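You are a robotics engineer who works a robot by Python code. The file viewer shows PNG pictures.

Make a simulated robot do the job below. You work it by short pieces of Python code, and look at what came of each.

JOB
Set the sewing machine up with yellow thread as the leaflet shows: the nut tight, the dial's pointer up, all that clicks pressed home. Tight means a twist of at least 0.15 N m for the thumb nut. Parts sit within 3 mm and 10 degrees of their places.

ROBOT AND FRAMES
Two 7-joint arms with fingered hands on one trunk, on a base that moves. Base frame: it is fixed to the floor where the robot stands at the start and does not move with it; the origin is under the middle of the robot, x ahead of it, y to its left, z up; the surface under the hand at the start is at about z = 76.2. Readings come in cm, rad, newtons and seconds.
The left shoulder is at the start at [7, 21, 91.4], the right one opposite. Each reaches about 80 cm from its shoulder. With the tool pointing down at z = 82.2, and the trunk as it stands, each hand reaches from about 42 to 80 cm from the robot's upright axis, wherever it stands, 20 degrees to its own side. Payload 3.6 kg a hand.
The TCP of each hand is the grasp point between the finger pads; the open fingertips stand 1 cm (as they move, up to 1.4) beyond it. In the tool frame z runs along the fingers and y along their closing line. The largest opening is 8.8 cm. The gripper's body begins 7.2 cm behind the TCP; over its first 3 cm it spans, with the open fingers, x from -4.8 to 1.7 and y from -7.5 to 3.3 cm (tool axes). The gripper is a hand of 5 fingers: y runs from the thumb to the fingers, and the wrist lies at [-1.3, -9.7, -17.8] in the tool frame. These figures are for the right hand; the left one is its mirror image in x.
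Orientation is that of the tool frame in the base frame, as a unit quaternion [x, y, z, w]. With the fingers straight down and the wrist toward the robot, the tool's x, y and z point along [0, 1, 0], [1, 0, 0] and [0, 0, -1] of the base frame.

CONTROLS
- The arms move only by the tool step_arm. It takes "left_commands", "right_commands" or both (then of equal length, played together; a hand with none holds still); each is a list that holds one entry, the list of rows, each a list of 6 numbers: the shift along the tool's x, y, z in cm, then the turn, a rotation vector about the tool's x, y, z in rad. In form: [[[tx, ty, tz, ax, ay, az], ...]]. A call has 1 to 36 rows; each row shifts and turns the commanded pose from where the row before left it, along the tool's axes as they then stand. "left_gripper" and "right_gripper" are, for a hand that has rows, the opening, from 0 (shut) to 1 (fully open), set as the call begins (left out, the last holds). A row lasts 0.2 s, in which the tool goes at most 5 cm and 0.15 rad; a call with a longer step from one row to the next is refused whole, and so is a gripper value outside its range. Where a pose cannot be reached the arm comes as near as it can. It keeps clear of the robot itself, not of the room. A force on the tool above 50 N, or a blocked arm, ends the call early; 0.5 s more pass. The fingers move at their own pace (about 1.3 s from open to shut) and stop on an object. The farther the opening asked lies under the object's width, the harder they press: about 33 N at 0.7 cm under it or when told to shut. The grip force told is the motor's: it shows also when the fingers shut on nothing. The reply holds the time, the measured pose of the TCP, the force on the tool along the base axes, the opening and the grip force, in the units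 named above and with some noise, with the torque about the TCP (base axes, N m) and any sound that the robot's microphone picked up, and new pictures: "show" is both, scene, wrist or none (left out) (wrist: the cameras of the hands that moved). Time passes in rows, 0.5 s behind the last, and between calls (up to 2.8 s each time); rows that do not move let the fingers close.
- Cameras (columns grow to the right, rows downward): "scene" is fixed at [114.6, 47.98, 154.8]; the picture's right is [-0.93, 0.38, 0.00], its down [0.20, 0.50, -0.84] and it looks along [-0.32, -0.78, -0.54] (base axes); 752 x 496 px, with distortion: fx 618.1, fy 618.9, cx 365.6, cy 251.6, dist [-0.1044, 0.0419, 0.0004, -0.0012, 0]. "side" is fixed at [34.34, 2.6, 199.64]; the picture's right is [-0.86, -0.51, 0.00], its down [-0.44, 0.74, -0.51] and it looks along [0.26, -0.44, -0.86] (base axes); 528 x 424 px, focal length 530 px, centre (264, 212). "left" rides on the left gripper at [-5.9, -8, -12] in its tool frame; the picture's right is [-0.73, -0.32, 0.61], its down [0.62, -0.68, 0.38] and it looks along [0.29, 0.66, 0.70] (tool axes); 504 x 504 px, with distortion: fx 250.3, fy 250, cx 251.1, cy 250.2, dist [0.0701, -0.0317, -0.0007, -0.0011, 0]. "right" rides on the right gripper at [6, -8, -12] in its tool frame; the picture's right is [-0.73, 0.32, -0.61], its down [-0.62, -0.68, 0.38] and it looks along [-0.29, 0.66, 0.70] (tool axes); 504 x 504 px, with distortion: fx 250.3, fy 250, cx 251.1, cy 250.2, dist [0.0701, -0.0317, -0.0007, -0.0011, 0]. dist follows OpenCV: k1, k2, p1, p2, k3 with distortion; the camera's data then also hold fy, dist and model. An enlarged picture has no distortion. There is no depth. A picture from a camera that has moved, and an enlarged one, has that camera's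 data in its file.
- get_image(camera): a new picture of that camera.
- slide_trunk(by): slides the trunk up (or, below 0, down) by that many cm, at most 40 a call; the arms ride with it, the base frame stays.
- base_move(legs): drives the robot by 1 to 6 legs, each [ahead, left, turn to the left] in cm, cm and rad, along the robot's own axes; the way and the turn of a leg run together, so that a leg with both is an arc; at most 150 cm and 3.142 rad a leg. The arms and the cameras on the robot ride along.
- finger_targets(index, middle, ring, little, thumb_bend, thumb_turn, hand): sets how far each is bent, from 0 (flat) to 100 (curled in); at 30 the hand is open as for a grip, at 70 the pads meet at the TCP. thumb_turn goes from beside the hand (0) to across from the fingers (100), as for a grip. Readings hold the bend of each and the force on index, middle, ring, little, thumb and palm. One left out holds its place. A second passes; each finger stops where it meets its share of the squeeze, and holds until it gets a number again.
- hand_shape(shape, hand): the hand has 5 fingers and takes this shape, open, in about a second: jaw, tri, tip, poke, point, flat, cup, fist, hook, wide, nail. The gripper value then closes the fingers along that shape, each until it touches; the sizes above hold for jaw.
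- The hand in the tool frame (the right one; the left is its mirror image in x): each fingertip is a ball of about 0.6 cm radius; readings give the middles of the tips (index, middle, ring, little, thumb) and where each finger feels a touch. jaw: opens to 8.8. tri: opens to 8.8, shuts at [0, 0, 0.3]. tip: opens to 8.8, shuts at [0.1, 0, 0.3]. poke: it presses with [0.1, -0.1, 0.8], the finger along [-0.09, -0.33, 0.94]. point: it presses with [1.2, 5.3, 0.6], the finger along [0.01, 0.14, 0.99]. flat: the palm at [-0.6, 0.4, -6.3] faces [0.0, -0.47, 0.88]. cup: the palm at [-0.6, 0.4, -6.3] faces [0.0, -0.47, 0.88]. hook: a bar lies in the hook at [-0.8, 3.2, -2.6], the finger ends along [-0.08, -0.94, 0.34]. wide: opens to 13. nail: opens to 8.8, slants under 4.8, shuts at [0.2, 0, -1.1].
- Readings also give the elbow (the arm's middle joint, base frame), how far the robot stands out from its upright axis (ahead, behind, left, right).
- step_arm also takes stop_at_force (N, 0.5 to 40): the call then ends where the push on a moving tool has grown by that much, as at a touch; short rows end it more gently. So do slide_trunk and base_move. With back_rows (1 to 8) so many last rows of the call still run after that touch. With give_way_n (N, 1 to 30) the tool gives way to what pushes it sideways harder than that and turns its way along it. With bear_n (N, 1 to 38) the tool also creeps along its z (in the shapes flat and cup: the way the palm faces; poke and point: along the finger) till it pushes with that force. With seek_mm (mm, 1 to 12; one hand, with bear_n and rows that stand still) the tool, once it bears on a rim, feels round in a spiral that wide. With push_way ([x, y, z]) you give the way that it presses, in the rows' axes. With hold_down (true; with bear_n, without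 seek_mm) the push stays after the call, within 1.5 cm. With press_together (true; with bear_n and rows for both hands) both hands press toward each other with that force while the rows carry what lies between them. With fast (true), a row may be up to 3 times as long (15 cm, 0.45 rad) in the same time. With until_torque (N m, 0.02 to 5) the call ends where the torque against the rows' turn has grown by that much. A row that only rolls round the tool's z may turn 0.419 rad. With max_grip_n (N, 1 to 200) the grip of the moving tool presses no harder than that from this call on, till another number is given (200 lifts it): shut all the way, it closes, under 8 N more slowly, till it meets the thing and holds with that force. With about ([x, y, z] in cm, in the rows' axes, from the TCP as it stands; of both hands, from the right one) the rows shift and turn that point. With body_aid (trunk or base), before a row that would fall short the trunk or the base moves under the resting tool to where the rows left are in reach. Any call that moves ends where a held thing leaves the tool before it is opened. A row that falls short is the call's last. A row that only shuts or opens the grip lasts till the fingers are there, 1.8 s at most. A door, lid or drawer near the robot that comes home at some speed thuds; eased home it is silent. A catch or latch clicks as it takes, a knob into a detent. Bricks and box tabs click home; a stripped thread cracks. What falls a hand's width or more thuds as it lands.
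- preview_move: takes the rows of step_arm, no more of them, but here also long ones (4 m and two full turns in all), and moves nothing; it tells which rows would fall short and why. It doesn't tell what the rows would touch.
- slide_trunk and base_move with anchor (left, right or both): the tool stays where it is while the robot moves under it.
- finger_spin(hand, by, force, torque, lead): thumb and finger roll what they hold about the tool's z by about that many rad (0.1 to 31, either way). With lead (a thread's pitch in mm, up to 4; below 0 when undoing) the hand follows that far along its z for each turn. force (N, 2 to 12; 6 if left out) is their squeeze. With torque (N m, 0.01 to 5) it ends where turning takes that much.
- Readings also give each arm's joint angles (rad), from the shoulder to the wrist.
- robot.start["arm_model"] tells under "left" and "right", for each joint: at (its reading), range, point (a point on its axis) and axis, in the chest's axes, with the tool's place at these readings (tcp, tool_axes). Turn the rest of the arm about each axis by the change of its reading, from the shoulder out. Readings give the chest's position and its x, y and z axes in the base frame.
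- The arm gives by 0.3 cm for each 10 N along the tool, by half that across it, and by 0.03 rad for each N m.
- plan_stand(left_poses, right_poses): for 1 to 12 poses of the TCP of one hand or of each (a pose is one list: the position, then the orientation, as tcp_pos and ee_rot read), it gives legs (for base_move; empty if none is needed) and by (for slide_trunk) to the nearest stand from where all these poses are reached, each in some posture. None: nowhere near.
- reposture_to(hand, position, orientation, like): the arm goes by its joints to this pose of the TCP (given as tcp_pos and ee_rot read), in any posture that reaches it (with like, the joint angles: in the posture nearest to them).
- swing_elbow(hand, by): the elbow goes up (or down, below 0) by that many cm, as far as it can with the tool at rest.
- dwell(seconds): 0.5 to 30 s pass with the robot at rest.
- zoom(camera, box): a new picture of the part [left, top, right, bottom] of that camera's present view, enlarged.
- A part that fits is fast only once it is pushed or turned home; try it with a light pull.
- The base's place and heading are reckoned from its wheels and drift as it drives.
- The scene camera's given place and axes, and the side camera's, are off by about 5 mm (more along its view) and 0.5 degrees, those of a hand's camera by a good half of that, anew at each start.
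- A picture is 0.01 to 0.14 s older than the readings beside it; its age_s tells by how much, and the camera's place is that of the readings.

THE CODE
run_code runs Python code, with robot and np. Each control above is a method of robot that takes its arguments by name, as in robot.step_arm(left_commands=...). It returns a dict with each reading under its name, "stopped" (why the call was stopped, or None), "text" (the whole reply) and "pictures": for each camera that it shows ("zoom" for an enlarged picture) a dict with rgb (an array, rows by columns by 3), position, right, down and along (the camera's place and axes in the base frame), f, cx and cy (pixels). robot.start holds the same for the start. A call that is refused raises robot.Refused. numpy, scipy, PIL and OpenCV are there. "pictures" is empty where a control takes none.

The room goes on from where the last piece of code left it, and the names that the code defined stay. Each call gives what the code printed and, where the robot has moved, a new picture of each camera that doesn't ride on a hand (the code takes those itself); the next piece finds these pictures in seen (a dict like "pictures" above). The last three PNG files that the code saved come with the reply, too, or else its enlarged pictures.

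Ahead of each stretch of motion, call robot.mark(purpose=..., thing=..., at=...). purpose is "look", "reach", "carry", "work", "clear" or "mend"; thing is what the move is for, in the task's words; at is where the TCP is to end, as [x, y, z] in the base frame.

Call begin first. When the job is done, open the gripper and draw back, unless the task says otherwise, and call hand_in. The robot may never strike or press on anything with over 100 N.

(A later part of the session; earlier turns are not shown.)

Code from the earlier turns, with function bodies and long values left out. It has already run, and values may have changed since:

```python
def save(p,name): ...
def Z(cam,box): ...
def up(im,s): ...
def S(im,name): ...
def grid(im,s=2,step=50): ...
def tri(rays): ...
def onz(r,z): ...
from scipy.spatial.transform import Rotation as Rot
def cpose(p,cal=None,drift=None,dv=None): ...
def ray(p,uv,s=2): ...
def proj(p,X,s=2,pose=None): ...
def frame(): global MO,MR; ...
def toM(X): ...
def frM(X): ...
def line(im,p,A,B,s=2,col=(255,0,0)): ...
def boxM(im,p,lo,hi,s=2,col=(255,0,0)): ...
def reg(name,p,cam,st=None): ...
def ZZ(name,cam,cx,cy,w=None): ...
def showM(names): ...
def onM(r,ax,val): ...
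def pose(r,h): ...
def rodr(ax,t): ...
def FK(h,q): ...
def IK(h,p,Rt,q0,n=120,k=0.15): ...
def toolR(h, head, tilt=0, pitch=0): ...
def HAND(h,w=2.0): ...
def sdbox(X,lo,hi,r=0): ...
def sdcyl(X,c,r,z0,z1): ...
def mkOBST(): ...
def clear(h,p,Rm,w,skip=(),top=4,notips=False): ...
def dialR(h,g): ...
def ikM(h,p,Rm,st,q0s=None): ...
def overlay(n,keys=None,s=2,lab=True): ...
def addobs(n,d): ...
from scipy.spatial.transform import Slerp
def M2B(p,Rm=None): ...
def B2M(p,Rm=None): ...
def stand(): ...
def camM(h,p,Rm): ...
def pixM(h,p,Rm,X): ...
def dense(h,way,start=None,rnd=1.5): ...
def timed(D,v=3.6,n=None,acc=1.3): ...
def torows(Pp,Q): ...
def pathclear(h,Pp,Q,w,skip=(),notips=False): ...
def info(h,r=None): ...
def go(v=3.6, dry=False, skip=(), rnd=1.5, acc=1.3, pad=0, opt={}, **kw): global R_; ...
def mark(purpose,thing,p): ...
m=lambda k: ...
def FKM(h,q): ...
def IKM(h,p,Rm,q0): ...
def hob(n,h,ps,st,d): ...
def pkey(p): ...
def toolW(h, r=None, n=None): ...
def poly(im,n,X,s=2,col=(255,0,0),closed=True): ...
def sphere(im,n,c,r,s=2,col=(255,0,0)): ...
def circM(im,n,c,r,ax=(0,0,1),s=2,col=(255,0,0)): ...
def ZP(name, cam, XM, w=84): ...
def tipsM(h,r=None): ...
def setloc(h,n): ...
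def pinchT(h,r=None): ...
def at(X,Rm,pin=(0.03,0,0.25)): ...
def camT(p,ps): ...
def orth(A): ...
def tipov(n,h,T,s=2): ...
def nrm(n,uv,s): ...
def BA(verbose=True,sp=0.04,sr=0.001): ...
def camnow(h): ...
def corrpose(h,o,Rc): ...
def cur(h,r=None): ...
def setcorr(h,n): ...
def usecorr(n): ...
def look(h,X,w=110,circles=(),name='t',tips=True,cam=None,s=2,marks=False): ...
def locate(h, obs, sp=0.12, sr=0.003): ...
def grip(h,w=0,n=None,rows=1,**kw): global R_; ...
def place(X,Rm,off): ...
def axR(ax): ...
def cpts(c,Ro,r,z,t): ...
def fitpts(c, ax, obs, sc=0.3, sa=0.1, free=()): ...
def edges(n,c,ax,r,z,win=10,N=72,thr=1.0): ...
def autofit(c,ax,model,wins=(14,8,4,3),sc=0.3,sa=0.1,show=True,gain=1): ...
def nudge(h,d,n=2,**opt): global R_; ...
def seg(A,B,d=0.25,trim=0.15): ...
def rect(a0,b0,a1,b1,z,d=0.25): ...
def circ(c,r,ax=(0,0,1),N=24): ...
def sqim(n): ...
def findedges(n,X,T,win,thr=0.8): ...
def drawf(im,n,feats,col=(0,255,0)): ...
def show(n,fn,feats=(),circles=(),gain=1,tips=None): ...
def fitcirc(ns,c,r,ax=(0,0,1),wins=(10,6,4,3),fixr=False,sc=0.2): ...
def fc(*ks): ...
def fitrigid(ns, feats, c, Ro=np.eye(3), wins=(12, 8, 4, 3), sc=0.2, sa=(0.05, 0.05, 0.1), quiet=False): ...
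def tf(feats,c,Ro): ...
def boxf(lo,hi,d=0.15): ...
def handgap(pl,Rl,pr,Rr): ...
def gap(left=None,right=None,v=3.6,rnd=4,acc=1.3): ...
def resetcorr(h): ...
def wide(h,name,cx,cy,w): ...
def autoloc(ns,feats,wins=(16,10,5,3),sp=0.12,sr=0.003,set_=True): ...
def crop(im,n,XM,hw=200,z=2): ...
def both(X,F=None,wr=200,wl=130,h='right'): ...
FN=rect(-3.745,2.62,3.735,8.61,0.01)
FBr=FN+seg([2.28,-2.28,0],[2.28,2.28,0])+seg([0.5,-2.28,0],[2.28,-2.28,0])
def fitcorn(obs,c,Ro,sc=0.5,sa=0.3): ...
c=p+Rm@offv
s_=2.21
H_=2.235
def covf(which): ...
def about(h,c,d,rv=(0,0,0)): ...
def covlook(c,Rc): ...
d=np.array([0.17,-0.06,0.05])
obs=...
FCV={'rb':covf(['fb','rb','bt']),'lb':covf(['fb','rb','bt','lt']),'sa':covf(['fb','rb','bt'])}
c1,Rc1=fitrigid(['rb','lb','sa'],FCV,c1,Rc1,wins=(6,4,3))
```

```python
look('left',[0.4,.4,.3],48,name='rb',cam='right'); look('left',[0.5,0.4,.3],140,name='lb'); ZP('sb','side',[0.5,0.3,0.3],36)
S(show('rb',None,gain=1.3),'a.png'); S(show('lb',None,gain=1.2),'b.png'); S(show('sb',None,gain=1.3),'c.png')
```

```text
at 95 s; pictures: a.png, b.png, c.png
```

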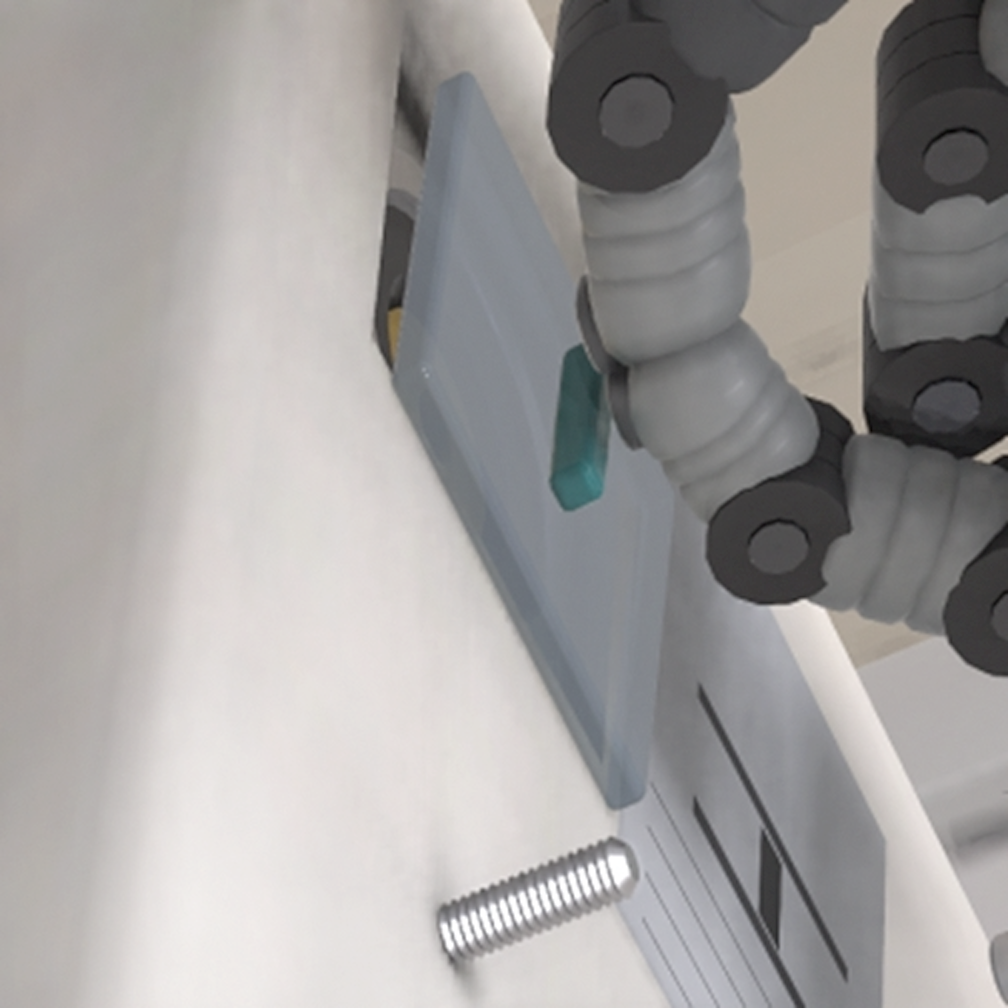

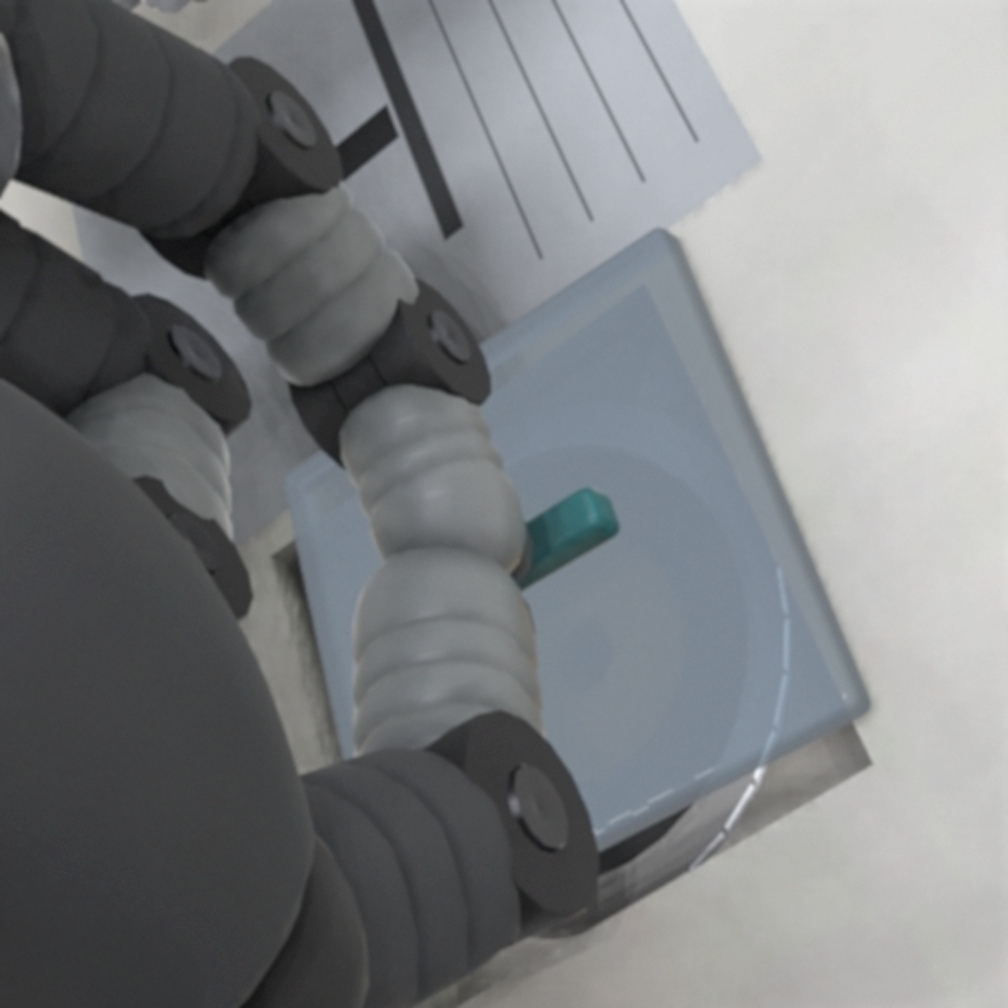

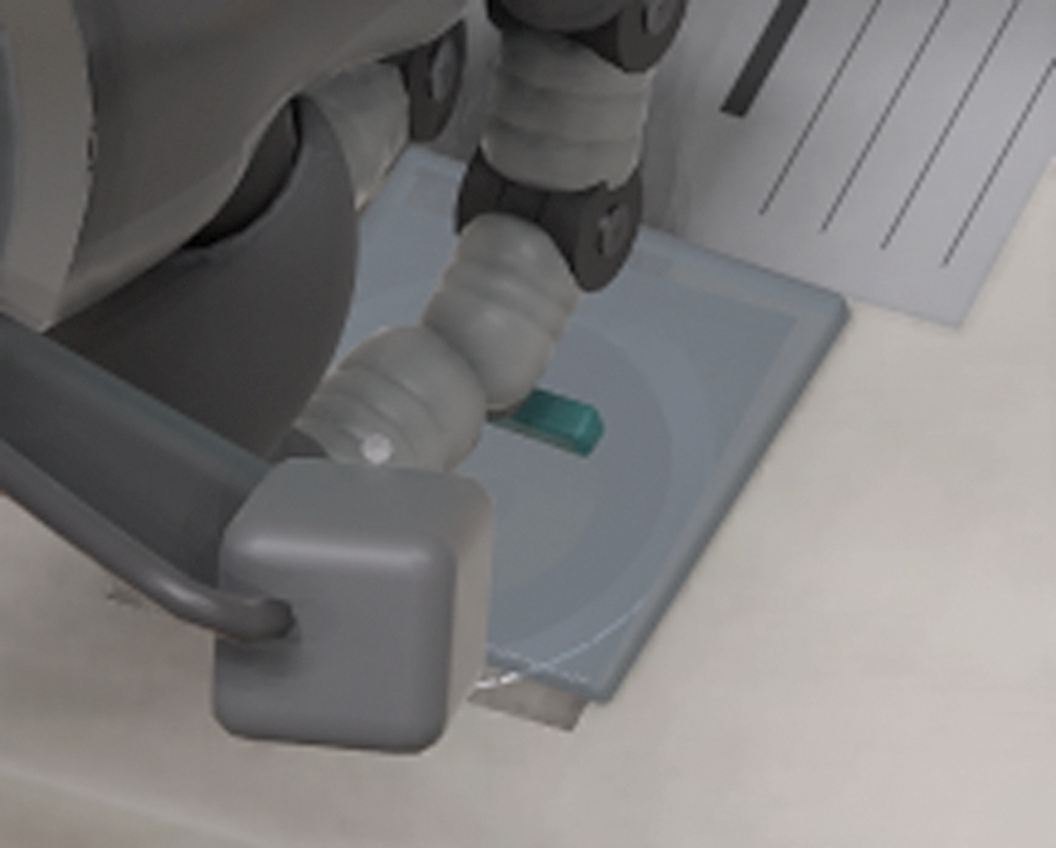

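```python
obs=[('rb',(-s_,-s_,-.28),(441,82)),('rb',(-s_,-s_,0),(468,72)),('rb',(s_,-s_,-.28),(393,385)),('rb',(s_,-s_,0),(426,375)),('rb',(s_,s_,-.28),(612,808)),('rb',(s_,s_,0),(646,798)),('rb',(-s_,s_,0),(675,485)),
('lb',(s_,s_,0),(662,228)),('lb',(-s_,s_,0),(285,476)),('lb',(s_,-s_,-.28),(872,708)),('sb',(s_,s_,-.28),(849,312)),('sb',(s_,-s_,-.28),(603,703)),('sb',(-s_,s_,0),(412,143))]
c1,Rc1=fitcorn(obs,np.array([.5,.4,.28]),np.eye(3),sa=0.1)
FCV={'rb':covf(['fb','rb','bt','lt']),'lb':covf(['fb','rb','bt','lt']),'sb':covf(['fb','rb','bt','lt'])}
c1,Rc1=fitrigid(['rb','lb','sb'],FCV,c1,Rc1,wins=(8,5,3))
S(np.hstack([up(show(n,None,tf(FCV[n],c1,Rc1),gain=1.2),.75) for n in('rb','lb')]),'a.png')
print([ (c1+Rc1@np.array([x,y,-.28])).round(2).tolist() for x in(-H_,H_) for y in(-H_,H_)]); print(cur('left'))
```

```text
centre [0.374 0.396 0.308] rot [ 0.2  0.5 -3.1] res [-1.2  2.6  2.5 -2.8 -1.2 -1.5 -1.9 -6.6  0.3  0.7 -2.6 -2.   1.4  7.6
 -4.6 -0.4 -4.1  2.3  0.5 -2.2  2.2  0.2  6.9  0.6 -2.2  2.5]
centre [0.368 0.398 0.302] rot deg [ 0.15  0.64 -3.37] inl 177 / 232
[[-2.0, -1.7, 0.04], [-1.73, 2.76, 0.05], [2.46, -1.96, -0.01], [2.73, 2.5, 0.0]]
(array([0.02196924, 0.17230511, 0.41756566]), array([[-0.997866  , -0.06525543, -0.00227507],
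       [-0.06525795,  0.99786788,  0.00104954],
       [ 0.00220173,  0.00119577, -0.99999686]]))
at 95 s; pictures: a.png
```

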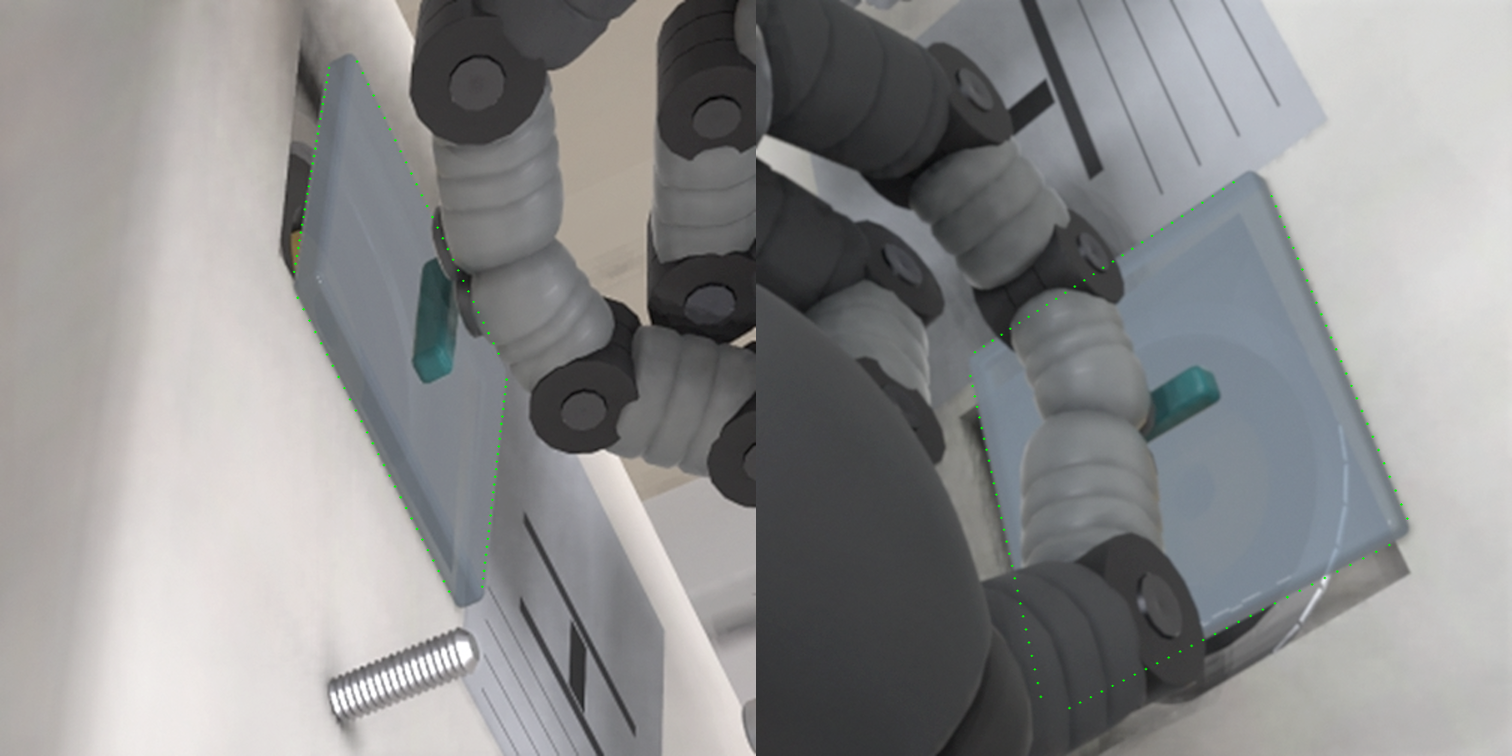

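```python
mark('mend','bobbin cover',[0,0.5,-0.1])
Rl=toolR('left',88,0,0)
go(left=[at([0.05,0.42,1.35],Rl,(-0.24,-0.08,-1.05))],lw=1.2,v=0.5,pad=1)
R_=robot.step_arm(left_commands=[[[0.]*6]*3],bear_n=2); info('left'); print(tipsM('left'))
def covlook(c,Rc):
    look('left',[2,0,0],110,name='ra',cam='right'); look('left',[1.5,1,0],240,name='la')
    autoloc('la',FN,wins=(14,8,4,3)); autoloc('ra',FN,wins=(8,4,3))
    look('left',[0.2,.2,.3],48,name='rb',cam='right'); look('left',[0.3,0.2,.3],140,name='lb'); ZP('sb','side',[0.3,0.2,0.3],36)
    c,Rc=fitrigid(['rb','lb','sb'],FCV,c,Rc,wins=(16,10,5,3))
    S(np.hstack([up(show(n,None,tf(FCV[n],c,Rc),gain=1.2),.75) for n in('rb','lb')]),'a.png')
    print([ (c+Rc@np.array([x,y,-.28])).round(2).tolist() for x in(-H_,H_) for y in(-H_,H_)]); return c,Rc
H_=2.25; FCV={n:covf(['fb','rb','bt','lt']) for n in('rb','lb','sb')}
c1,Rc1=covlook(c1,Rc1)
```

```text
left M [-0.08  0.36  0.39] F [-0.  -0.5 -0.4] w 1.22 grip 0.1 ff [0.0, 0.1, 0.1, 0.0, 0.0, 0.0] q [ 1.26  0.77 -1.88  1.71  0.5  -0.88  1.47]
   tips [-0.19, 1.17, -0.96] [-0.2, -1.28, -1.17] stopped None {"left joints allow a turn about the tool's z of": [0.698, -1.92]}
left M [-0.36  0.38  0.2 ] F [ 1.  -0.1 -0.1] w 1.22 grip 0.1 ff [0.1, 0.0, 0.0, 0.0, 0.1, 0.1] q [ 1.26  0.76 -1.88  1.7   0.5  -0.88  1.47]
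   tips [-0.19, 1.17, -0.96] [-0.2, -1.28, -1.17] stopped None {'left_mean force': [-0.04, -0.38, -0.01], 'right_mean force': [0.33, -0.26, 0.0], "left joints allow a turn about the tool's z of": [0.698, -1.92]}
(array([-0.13598689,  1.54354669,  1.15796497]), array([-0.20690331, -0.90587968,  1.36285831]))
left located: inliers 58 / 60 of 104; corr left tcp shift [ 0.11  -0.064  0.023] total [ 0.14 -0.05  0.06] [ 0.01  0.02 -0.1 ]
right located: inliers 85 / 89 of 104; corr right tcp shift [ 0.002 -0.011 -0.003] total [-0.05 -0.05  0.  ] [-0.    0.14  0.03]
centre [0.339 0.389 0.307] rot deg [ 0.    0.95 -3.01] inl 153 / 183
[[-2.03, -1.74, 0.07], [-1.79, 2.75, 0.06], [2.46, -1.98, -0.01], [2.7, 2.52, -0.01]]
at 104 s; pictures: scene, side, a.png
```

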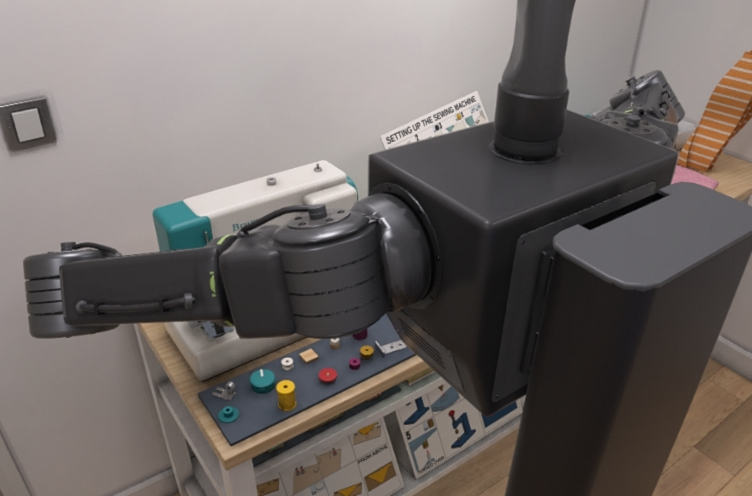

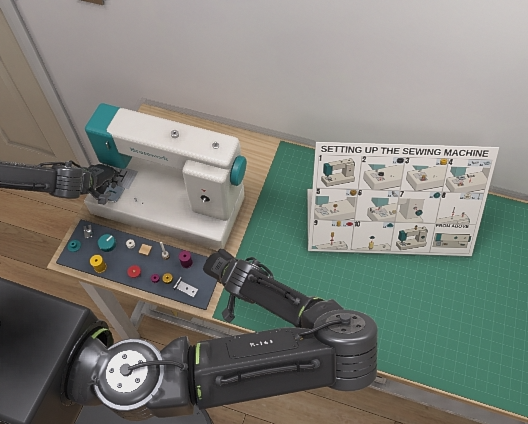

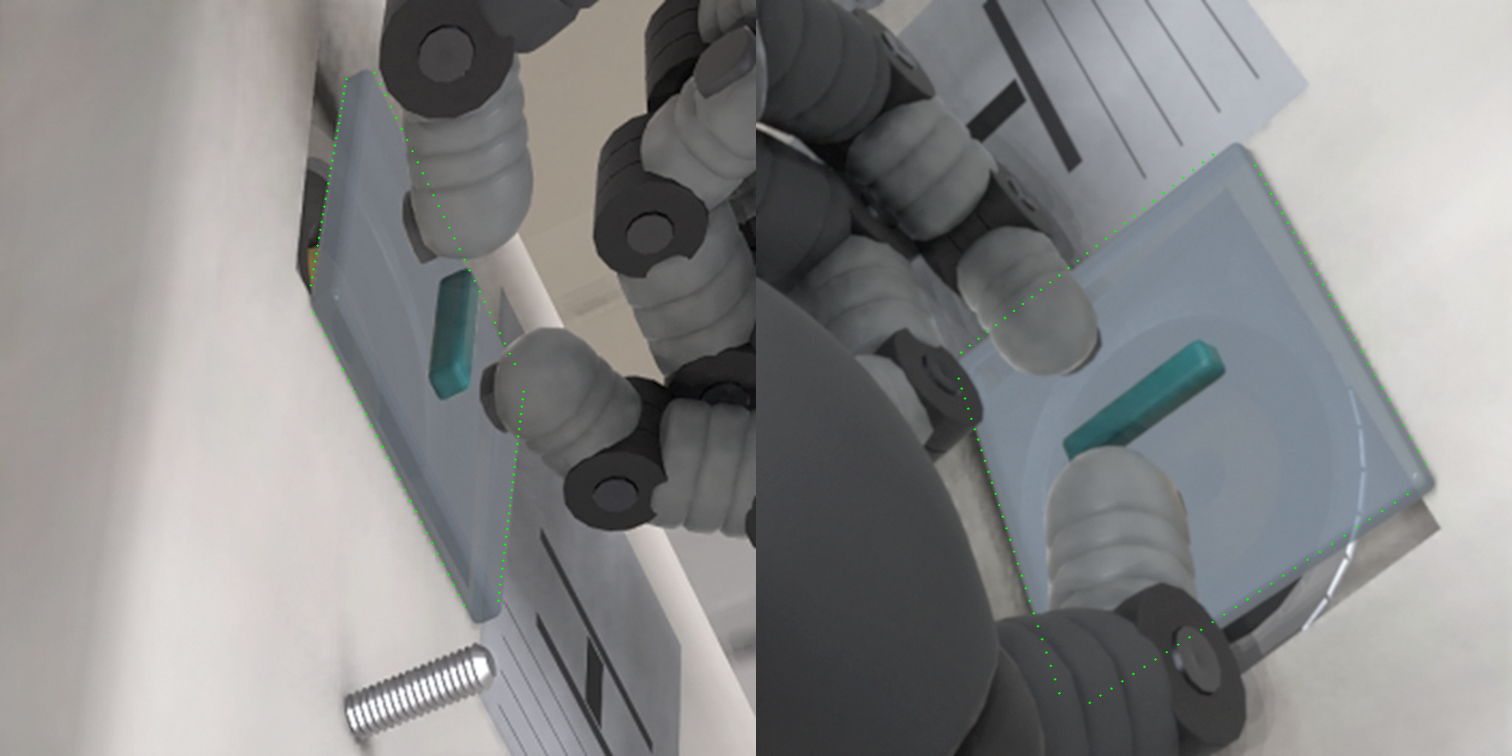

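```python
R_=robot.step_arm(left_commands=[[[0,0.03,0.12,0,0,0]]*2+[[0.]*6]*3],bear_n=2.5); info('left'); print(tipsM('left'))
grip('left',0,5,rows=3,bear_n=2.5); print(tipsM('left'))
c1,Rc1=covlook(c1,Rc1)
```

```text
left M [ 0.01  0.35 -0.11] F [0.6 0.8 2.5] w 1.26 grip 0.1 ff [2.4, 0.1, 0.0, 0.1, 0.8, 0.0] q [ 1.25  0.76 -1.88  1.69  0.5  -0.87  1.47]
   tips [-0.12, 1.26, -1.11] [-0.2, -1.28, -1.17] stopped None {'left_mean force': [0.11, -1.11, 4.27], 'left_touch': [[-0.64, 0.82, -0.46], None, None, None, [-0.01, -1.04, -0.47]], 'right_mean force': [-0.16, -0.06, 0.22], "left joints allow a turn about the tool's z of": [0.698, -1.92]}
(array([0.17090403, 1.60257613, 1.00731213]), array([ 0.16439814, -0.93891506,  1.05609933]))
left M [-0.04  0.37 -0.13] F [-0.8 -0.7  1.5] w 0.17 grip 5.5 ff [3.6, 0.1, 0.0, 0.0, 3.4, 0.0] q [ 1.25  0.76 -1.88  1.69  0.5  -0.87  1.47]
   tips [-0.45, 0.43, -1.1] [-0.2, -0.82, -1.21] stopped None {'left_mean force': [-0.11, -0.21, 2.16], 'left_touch': [[-0.17, 0.05, -0.73], None, None, None, [-0.13, -0.4, -0.85]], 'right_mean force': [0.06, -0.18, 0.02], "left joints allow a turn about the tool's z of": [0.698, -1.92]}
(array([0.42497089, 0.78349827, 0.97527595]), array([ 0.13292391, -0.45782911,  1.0797503 ]))
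left located: inliers 53 / 56 of 104; corr left tcp shift [0.231 0.051 0.087] total [ 0.37 -0.    0.15] [ 0.1  -0.02 -0.19]
right located: inliers 78 / 81 of 104; corr right tcp shift [-0.003  0.014  0.009] total [-0.05 -0.04  0.01] [0.   0.1  0.03]
centre [0.341 0.361 0.27 ] rot deg [-0.49  0.36 -3.4 ] inl 142 / 173
[[-2.04, -1.75, 0.02], [-1.77, 2.74, -0.02], [2.45, -2.02, -0.0], [2.72, 2.47, -0.04]]
at 114 s; pictures: scene, side, a.png
```

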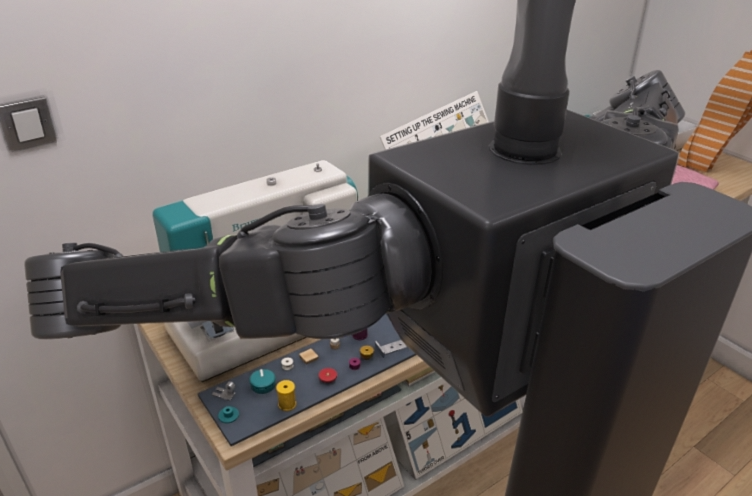

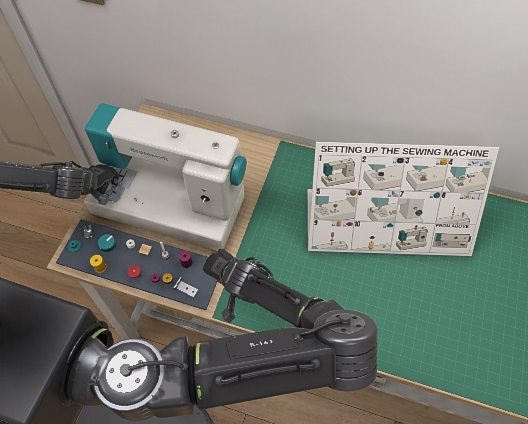

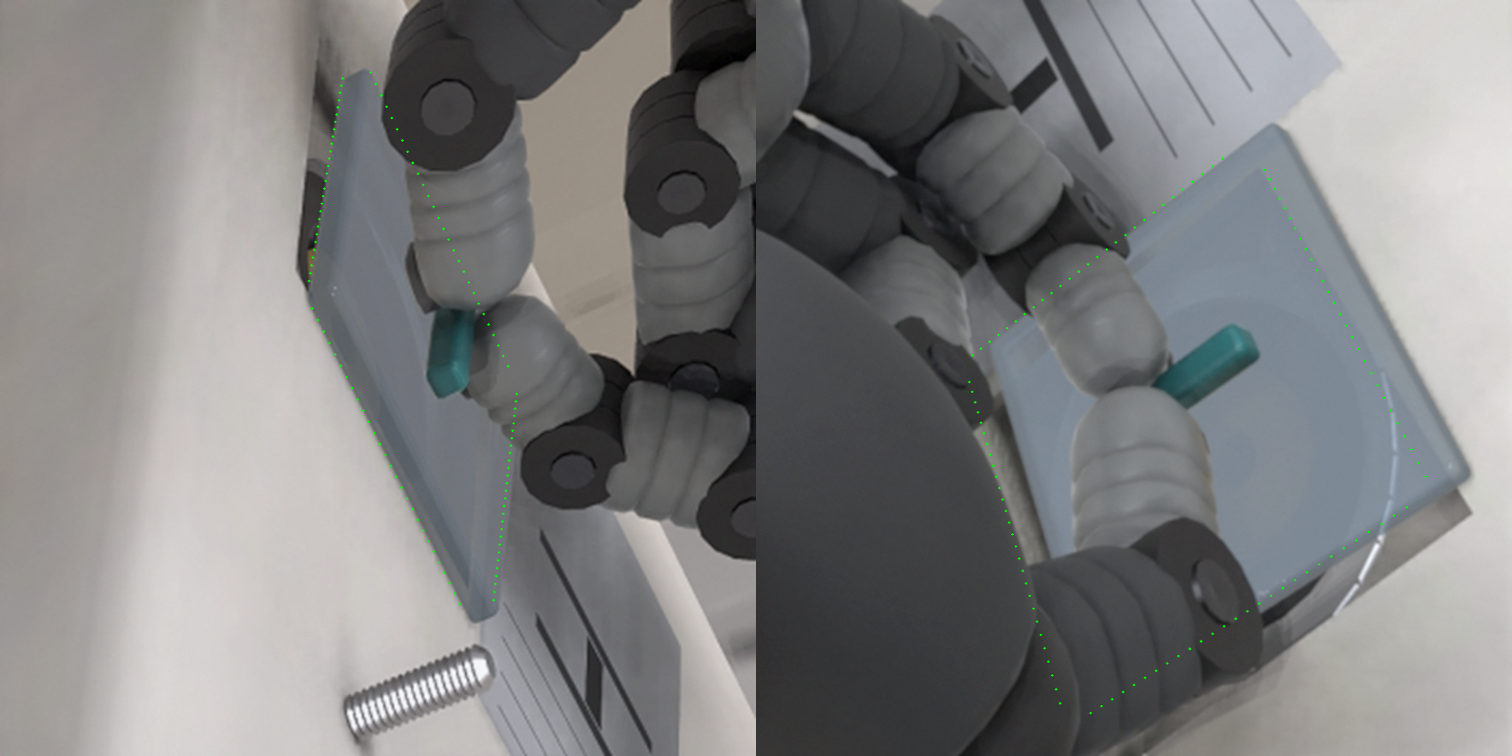

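```python
def bed(n,uv): return onM(ray(n,uv),2,0.01)
Ls=[(bed('sc3',a),bed('sc3',b)) for a,b in [((603,421),(724,575)),((639,408),(761,561)),((674,395),(796,547)),((709,382),(831,534))]]
print([(a.round(2),b.round(2)) for a,b in Ls])
Hc=[bed('sc3',u) for u in [(468,484),(481,479),(568,594),(556,601),(561,449),(574,443),(664,559),(651,565),(524,528),(595,502),(607,517),(536,544)]]; print(np.round(Hc,2))
def quad(C): return sum([seg(C[i],C[(i+1)%4],.2,.08) for i in range(4)],[])
FH=quad(Hc[:4])+quad(Hc[4:8])+quad(Hc[8:])
FN=rect(-3.745,2.62,3.735,8.61,0.01)+FH
resetcorr('left'); usecorr('la'); autoloc('la',FN,wins=(20,12,8,4,3),sp=0.15)
_=show('la','b.png',FN)
def rowsto(h,tgt,n):
    D=dense(h,[tgt]); t,Pp,Q=D; s=np.linspace(0,t[-1],n+1)
    return torows(np.stack([np.interp(s,t,Pp[:,k]) for k in range(3)],1),Slerp(t,Q)(s))
d=np.array([-0.47,-0.45,0])
R_=robot.step_arm(left_commands=[rowsto('left',about('left',c1,d,(0,0,3.3)),6)+[[0.]*6]],bear_n=2); info('left')
def covlook(c,Rc):
    look('left',[2,0,0],110,name='ra',cam='right'); look('left',[1.5,2,0],240,name='la')
    autoloc('la',FN,wins=(20,12,8,4,3),sp=.15); autoloc('ra',FN,wins=(8,4,3))
    look('left',[0.2,.2,.3],48,name='rb',cam='right'); look('left',[0.3,0.2,.3],140,name='lb'); ZP('sb','side',[0.3,0.2,0.3],36)
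    c,Rc=fitrigid(['rb','lb','sb'],FCV,c,Rc,wins=(16,10,5,3))
    S(np.hstack([up(show(n,None,gain=1.2),.75) for n in('rb','lb')]),'a.png')
    print([ (c+Rc@np.array([x,y,-.28])).round(2).tolist() for x in(-H_,H_) for y in(-H_,H_)]); return c,Rc
c1,Rc1=covlook(np.array([0.05,0.05,.2]),np.eye(3))
```

```text
[(array([1.5 , 8.  , 0.01]), array([1.5 , 3.19, 0.01])), (array([2.12, 7.99, 0.01]), array([2.12, 3.18, 0.01])), (array([2.72, 8.  , 0.01]), array([2.72, 3.2 , 0.01])), (array([3.33, 8.  , 0.01]), array([3.31, 3.19, 0.01]))]
[[-0.92  7.68  0.01]
 [-0.7   7.68  0.01]
 [-0.7   4.13  0.01]
 [-0.92  4.08  0.01]
 [ 0.66  7.69  0.01]
 [ 0.89  7.72  0.01]
 [ 0.89  4.1   0.01]
 [ 0.66  4.07  0.01]
 [-0.62  6.1   0.01]
 [ 0.57  6.08  0.01]
 [ 0.57  5.61  0.01]
 [-0.62  5.61  0.01]]
left located: inliers 111 / 125 of 195; corr left tcp shift [-0.018  0.1    0.078] total [-0.02  0.1   0.08] [ 0.04  0.03 -0.05]
left M [-0.74  0.07 -0.14] F [0.3 1.  0.2] w 0.13 grip 5.1 ff [3.6, 0.1, 0.0, 0.1, 2.8, 0.0] q [ 1.24  0.77 -1.86  1.71  0.48 -0.92  1.52]
   tips [-0.45, 0.43, -1.1] [-0.2, -0.82, -1.21] stopped None {'left_touch': [[-0.17, 0.06, -0.72], None, None, None, [-0.09, -0.34, -0.69]], "left joints allow a turn about the tool's z of": [0.698, -1.92]}
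left located: inliers 149 / 161 of 195; corr left tcp shift [ 0.065  0.031 -0.127] total [ 0.05  0.13 -0.05] [-0.01  0.02 -0.05]
right located: inliers 164 / 167 of 195; corr right tcp shift [ 0.004 -0.011 -0.003] total [-0.05 -0.05  0.01] [-0.    0.11  0.04]
centre [-0.013 -0.046  0.237] rot deg [-0.45 -0.11  0.39] inl 171 / 196
[[-2.25, -2.31, -0.03], [-2.28, 2.19, -0.06], [2.25, -2.28, -0.02], [2.22, 2.22, -0.06]]
at 122 s; pictures: scene, side, b.png, a.png
```

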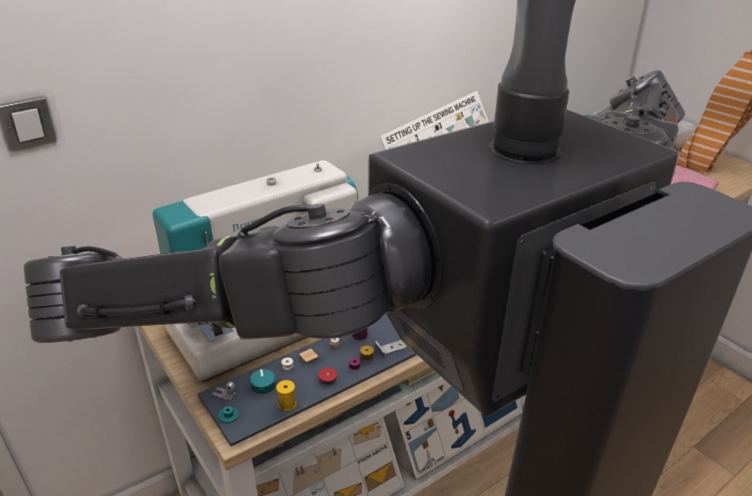

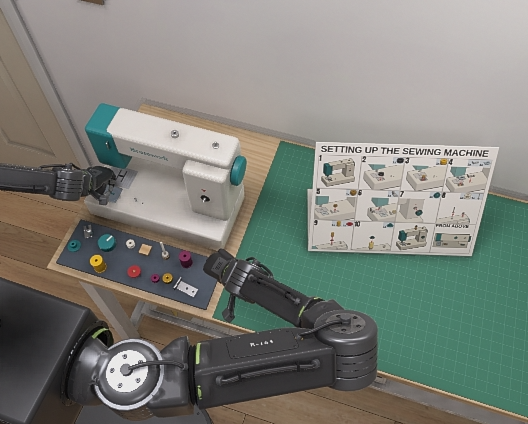

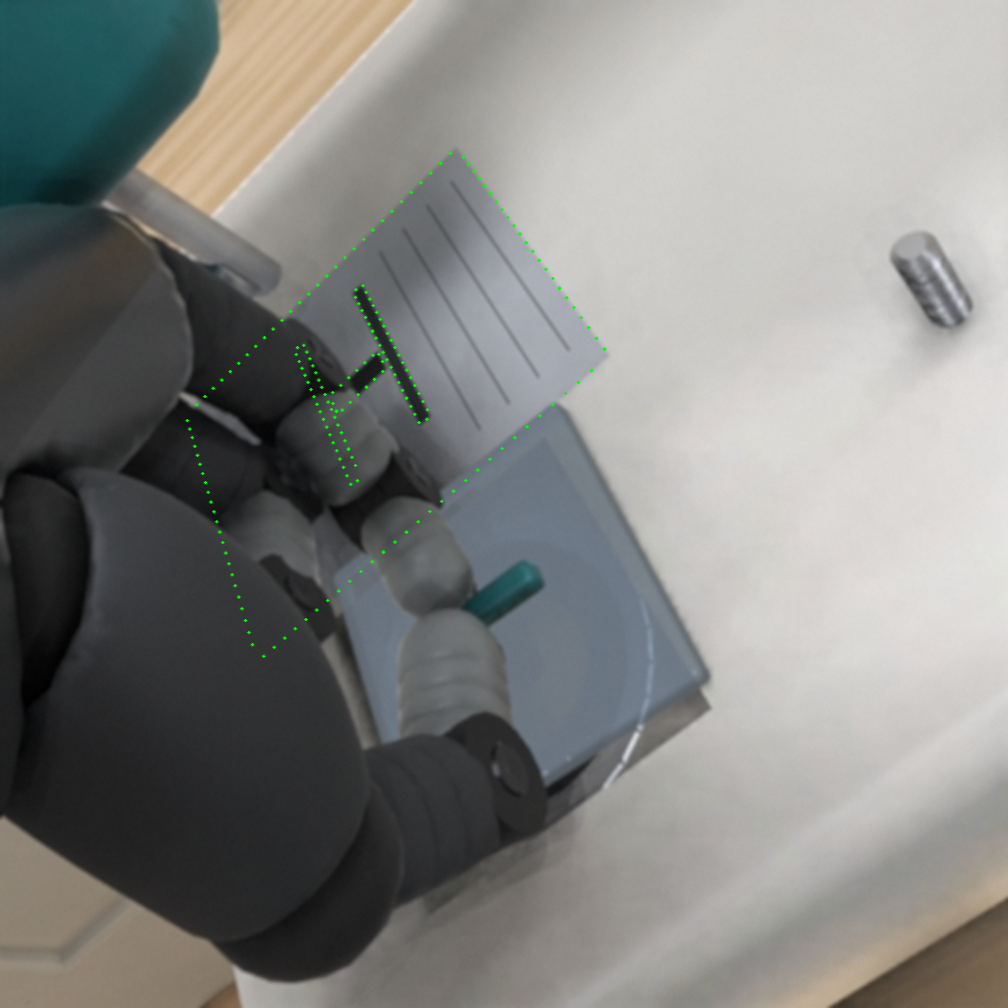

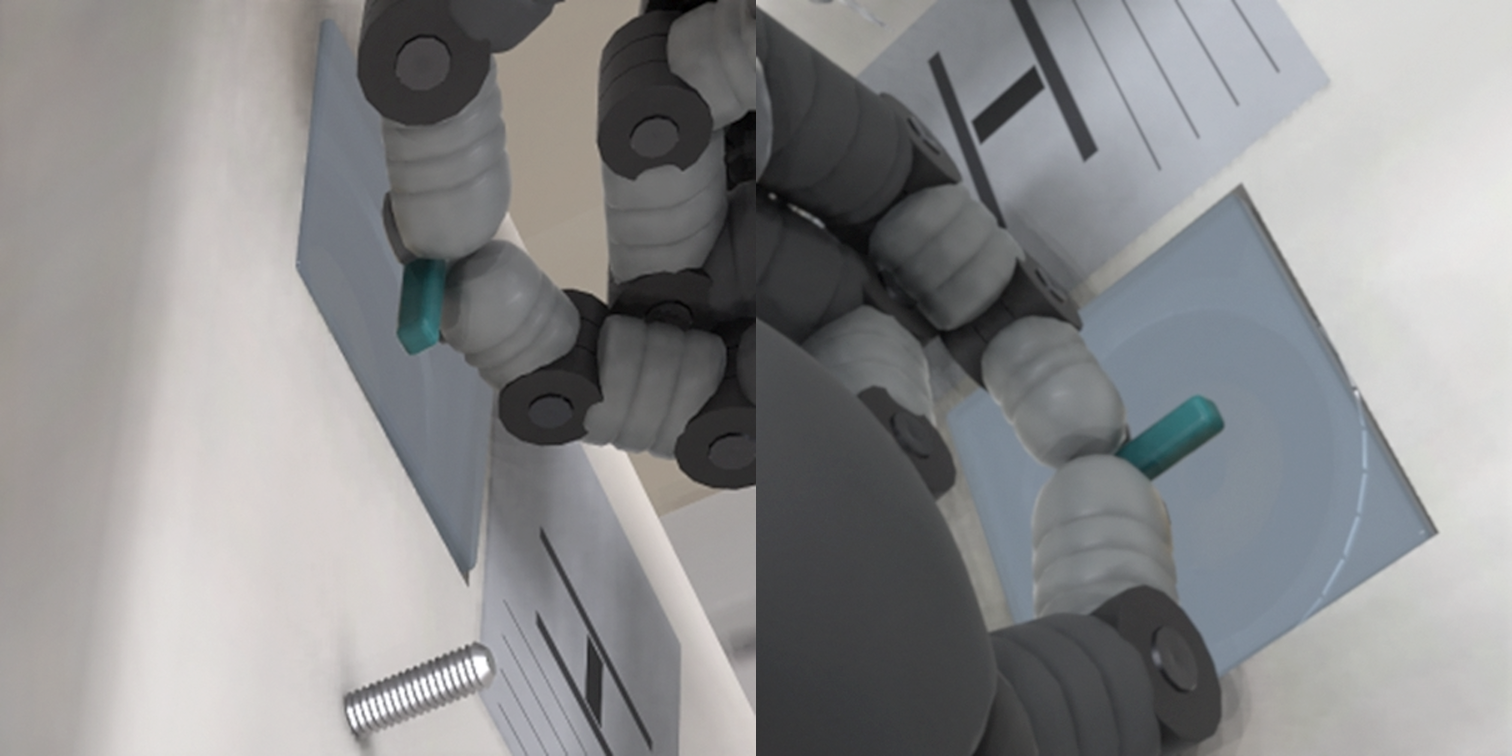

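```python
mark('work','bobbin cover',[0,0,-0.5])
R_=robot.step_arm(left_commands=[[[0,0.01,0.08,0,0,0]]*2+[[0.]*6]*6],bear_n=16); info('left')
FCV={n:covf(['ft','rt','bt','lt']) for n in('rb','lb','sb')}
c1,Rc1=covlook(np.array([0,0,.05]),np.eye(3))
```

```text
left M [-0.63  0.19 -0.64] F [ 0.   0.2 15.2] w 0.42 grip 5.2 ff [9.8, 0.2, 0.0, 0.1, 12.8, 0.0] q [ 1.23  0.76 -1.86  1.69  0.48 -0.91  1.52]
   tips [-0.3, 0.51, -1.17] [-0.2, -0.82, -1.21] stopped None {'left_mean force': [-0.01, -1.2, 14.24], 'left_touch': [[-0.09, 0.16, -0.81], None, None, None, [-0.07, -0.55, -0.65]], 'right_mean force': [0.32, 0.04, 0.01], "left joints allow a turn about the tool's z of": [0.698, -1.92], 'heard': 'snap'}
left located: inliers 149 / 160 of 195; corr left tcp shift [-0.009  0.02   0.012] total [ 0.04  0.15 -0.04] [-0.01  0.06 -0.08]
right located: inliers 74 / 89 of 195; corr right tcp shift [ 0.051  0.054 -0.024] total [ 0.01  0.01 -0.01] [-0.03  0.05 -0.05]
centre [0.051 0.021 0.11 ] rot deg [-1.61  0.64  0.7 ] inl 166 / 181
[[-2.17, -2.26, -0.08], [-2.23, 2.23, -0.21], [2.33, -2.21, -0.13], [2.27, 2.29, -0.26]]
at 128 s; pictures: scene, side, a.png
```

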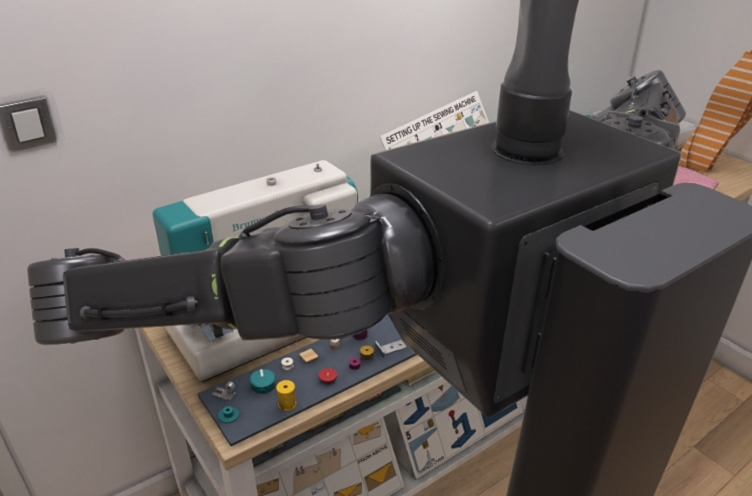

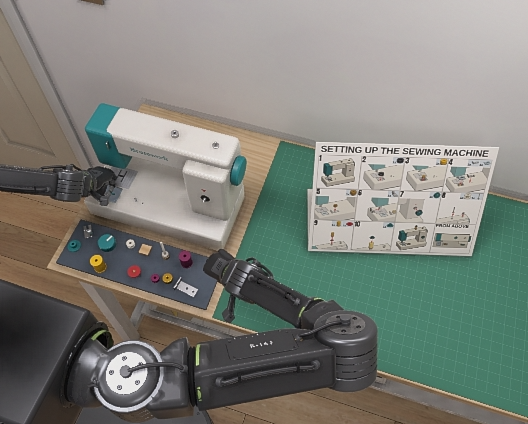

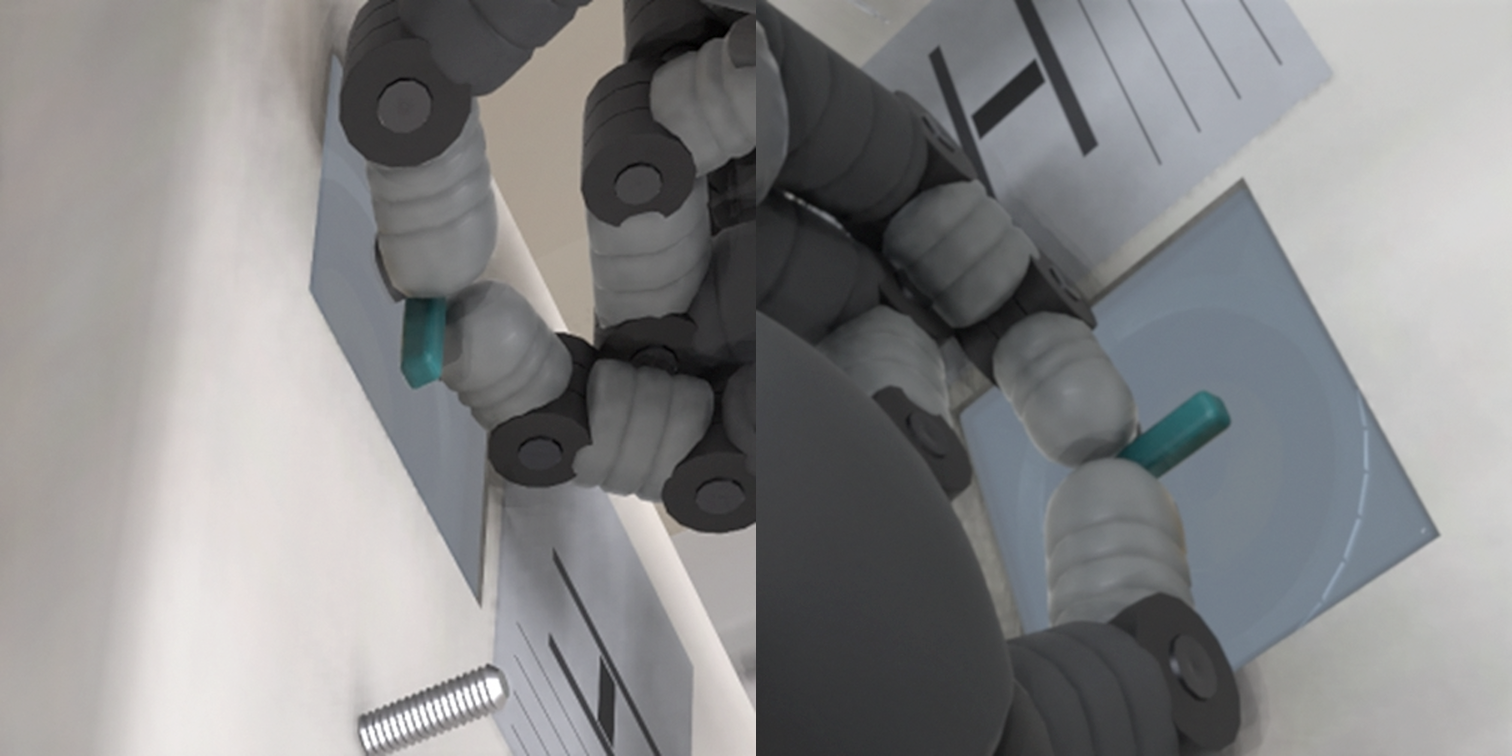

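```python
R_=robot.step_arm(left_commands=[[[0,0,-0.2,0,0,0]]*3+[[0.]*6]*2],max_grip_n=6); info('left')
look('left',[0.3,0.2,.3],140,name='lb'); look('left',[0.2,.2,.3],48,name='rb',cam='right')
S(np.hstack([up(show(n,None,gain=1.2),.6) for n in('rb','lb')]),'a.png')
```

```text
left M [-0.67  0.18 -0.56] F [0.8 1.3 4.8] w 0.21 grip 5.8 ff [6.6, 0.0, 0.0, 0.1, 6.2, 0.0] q [ 1.23  0.76 -1.86  1.7   0.48 -0.92  1.52]
   tips [-0.42, 0.45, -1.12] [-0.2, -0.82, -1.21] stopped None {'left_mean force': [0.43, -1.55, 5.36], 'left_touch': [[-0.03, 0.08, -0.72], None, None, None, [0.0, -0.3, -0.72]], 'right_mean force': [-0.23, 0.09, 0.02], "left joints allow a turn about the tool's z of": [0.698, -1.92]}
at 133 s; pictures: scene, side, a.png
```

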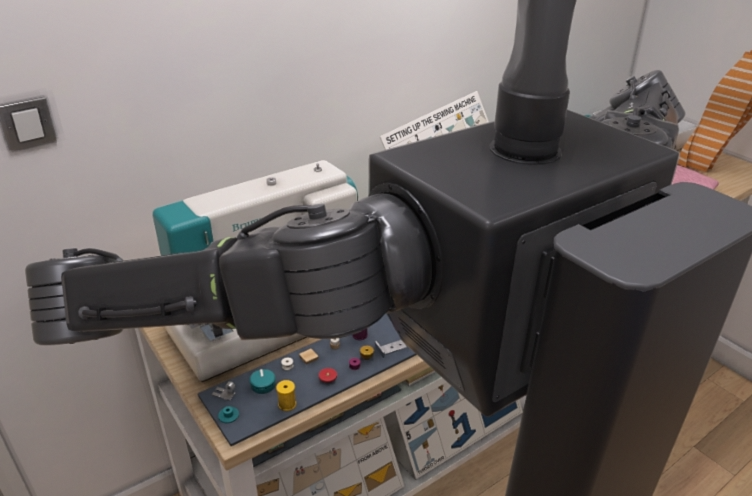

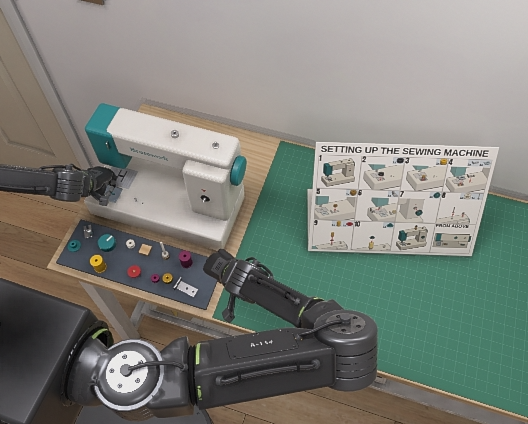

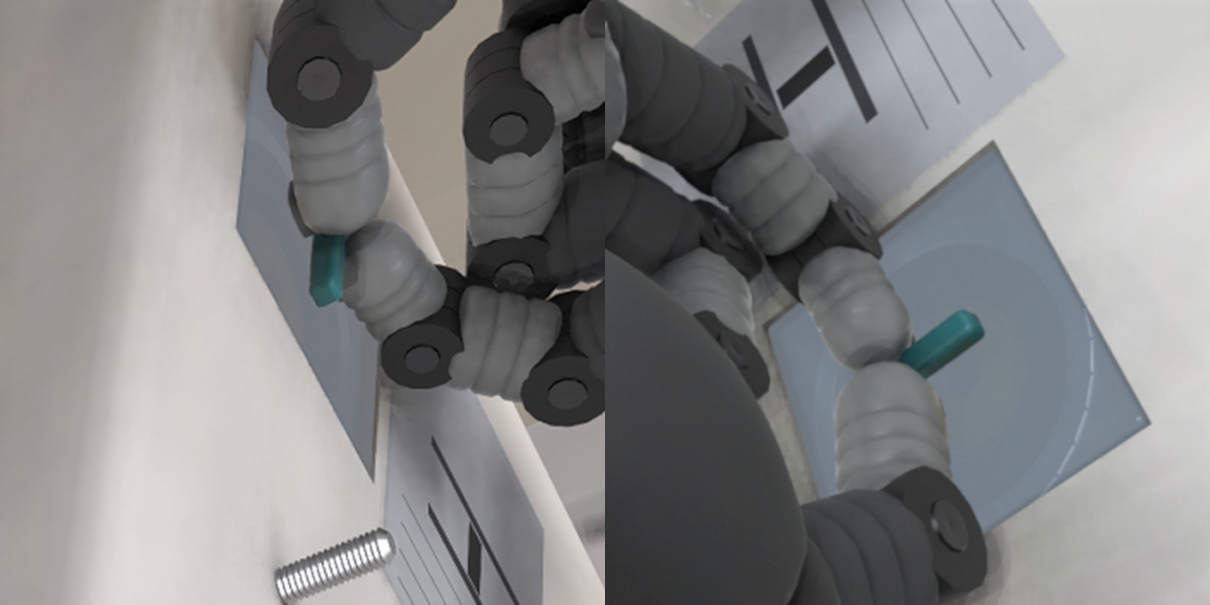

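```python
R_=robot.step_arm(left_commands=[[[0,0,-0.2,0,0,0]]*3+[[0.]*6]*3]); info('left')
look('left',[0.3,0.2,.3],140,name='lb'); look('left',[0.2,.2,.3],48,name='rb',cam='right')
S(np.hstack([up(show(n,None,gain=1.2),.6) for n in('rb','lb')]),'a.png')
```

```text
left M [-0.68  0.15 -0.03] F [-0.1  0.2 -0.9] w 0.0 grip 5.5 ff [0.1, 0.0, 0.0, 0.0, 0.0, 0.0] q [ 1.24  0.78 -1.85  1.72  0.48 -0.93  1.51]
   tips [-0.41, 0.33, -1.2] [-0.31, -0.52, -1.29] stopped None {'left_mean force': [-0.83, -0.56, 0.08], 'right_mean force': [0.19, 0.02, 0.08], "left joints allow a turn about the tool's z of": [0.698, -1.92]}
at 140 s; pictures: scene, side, a.png
```

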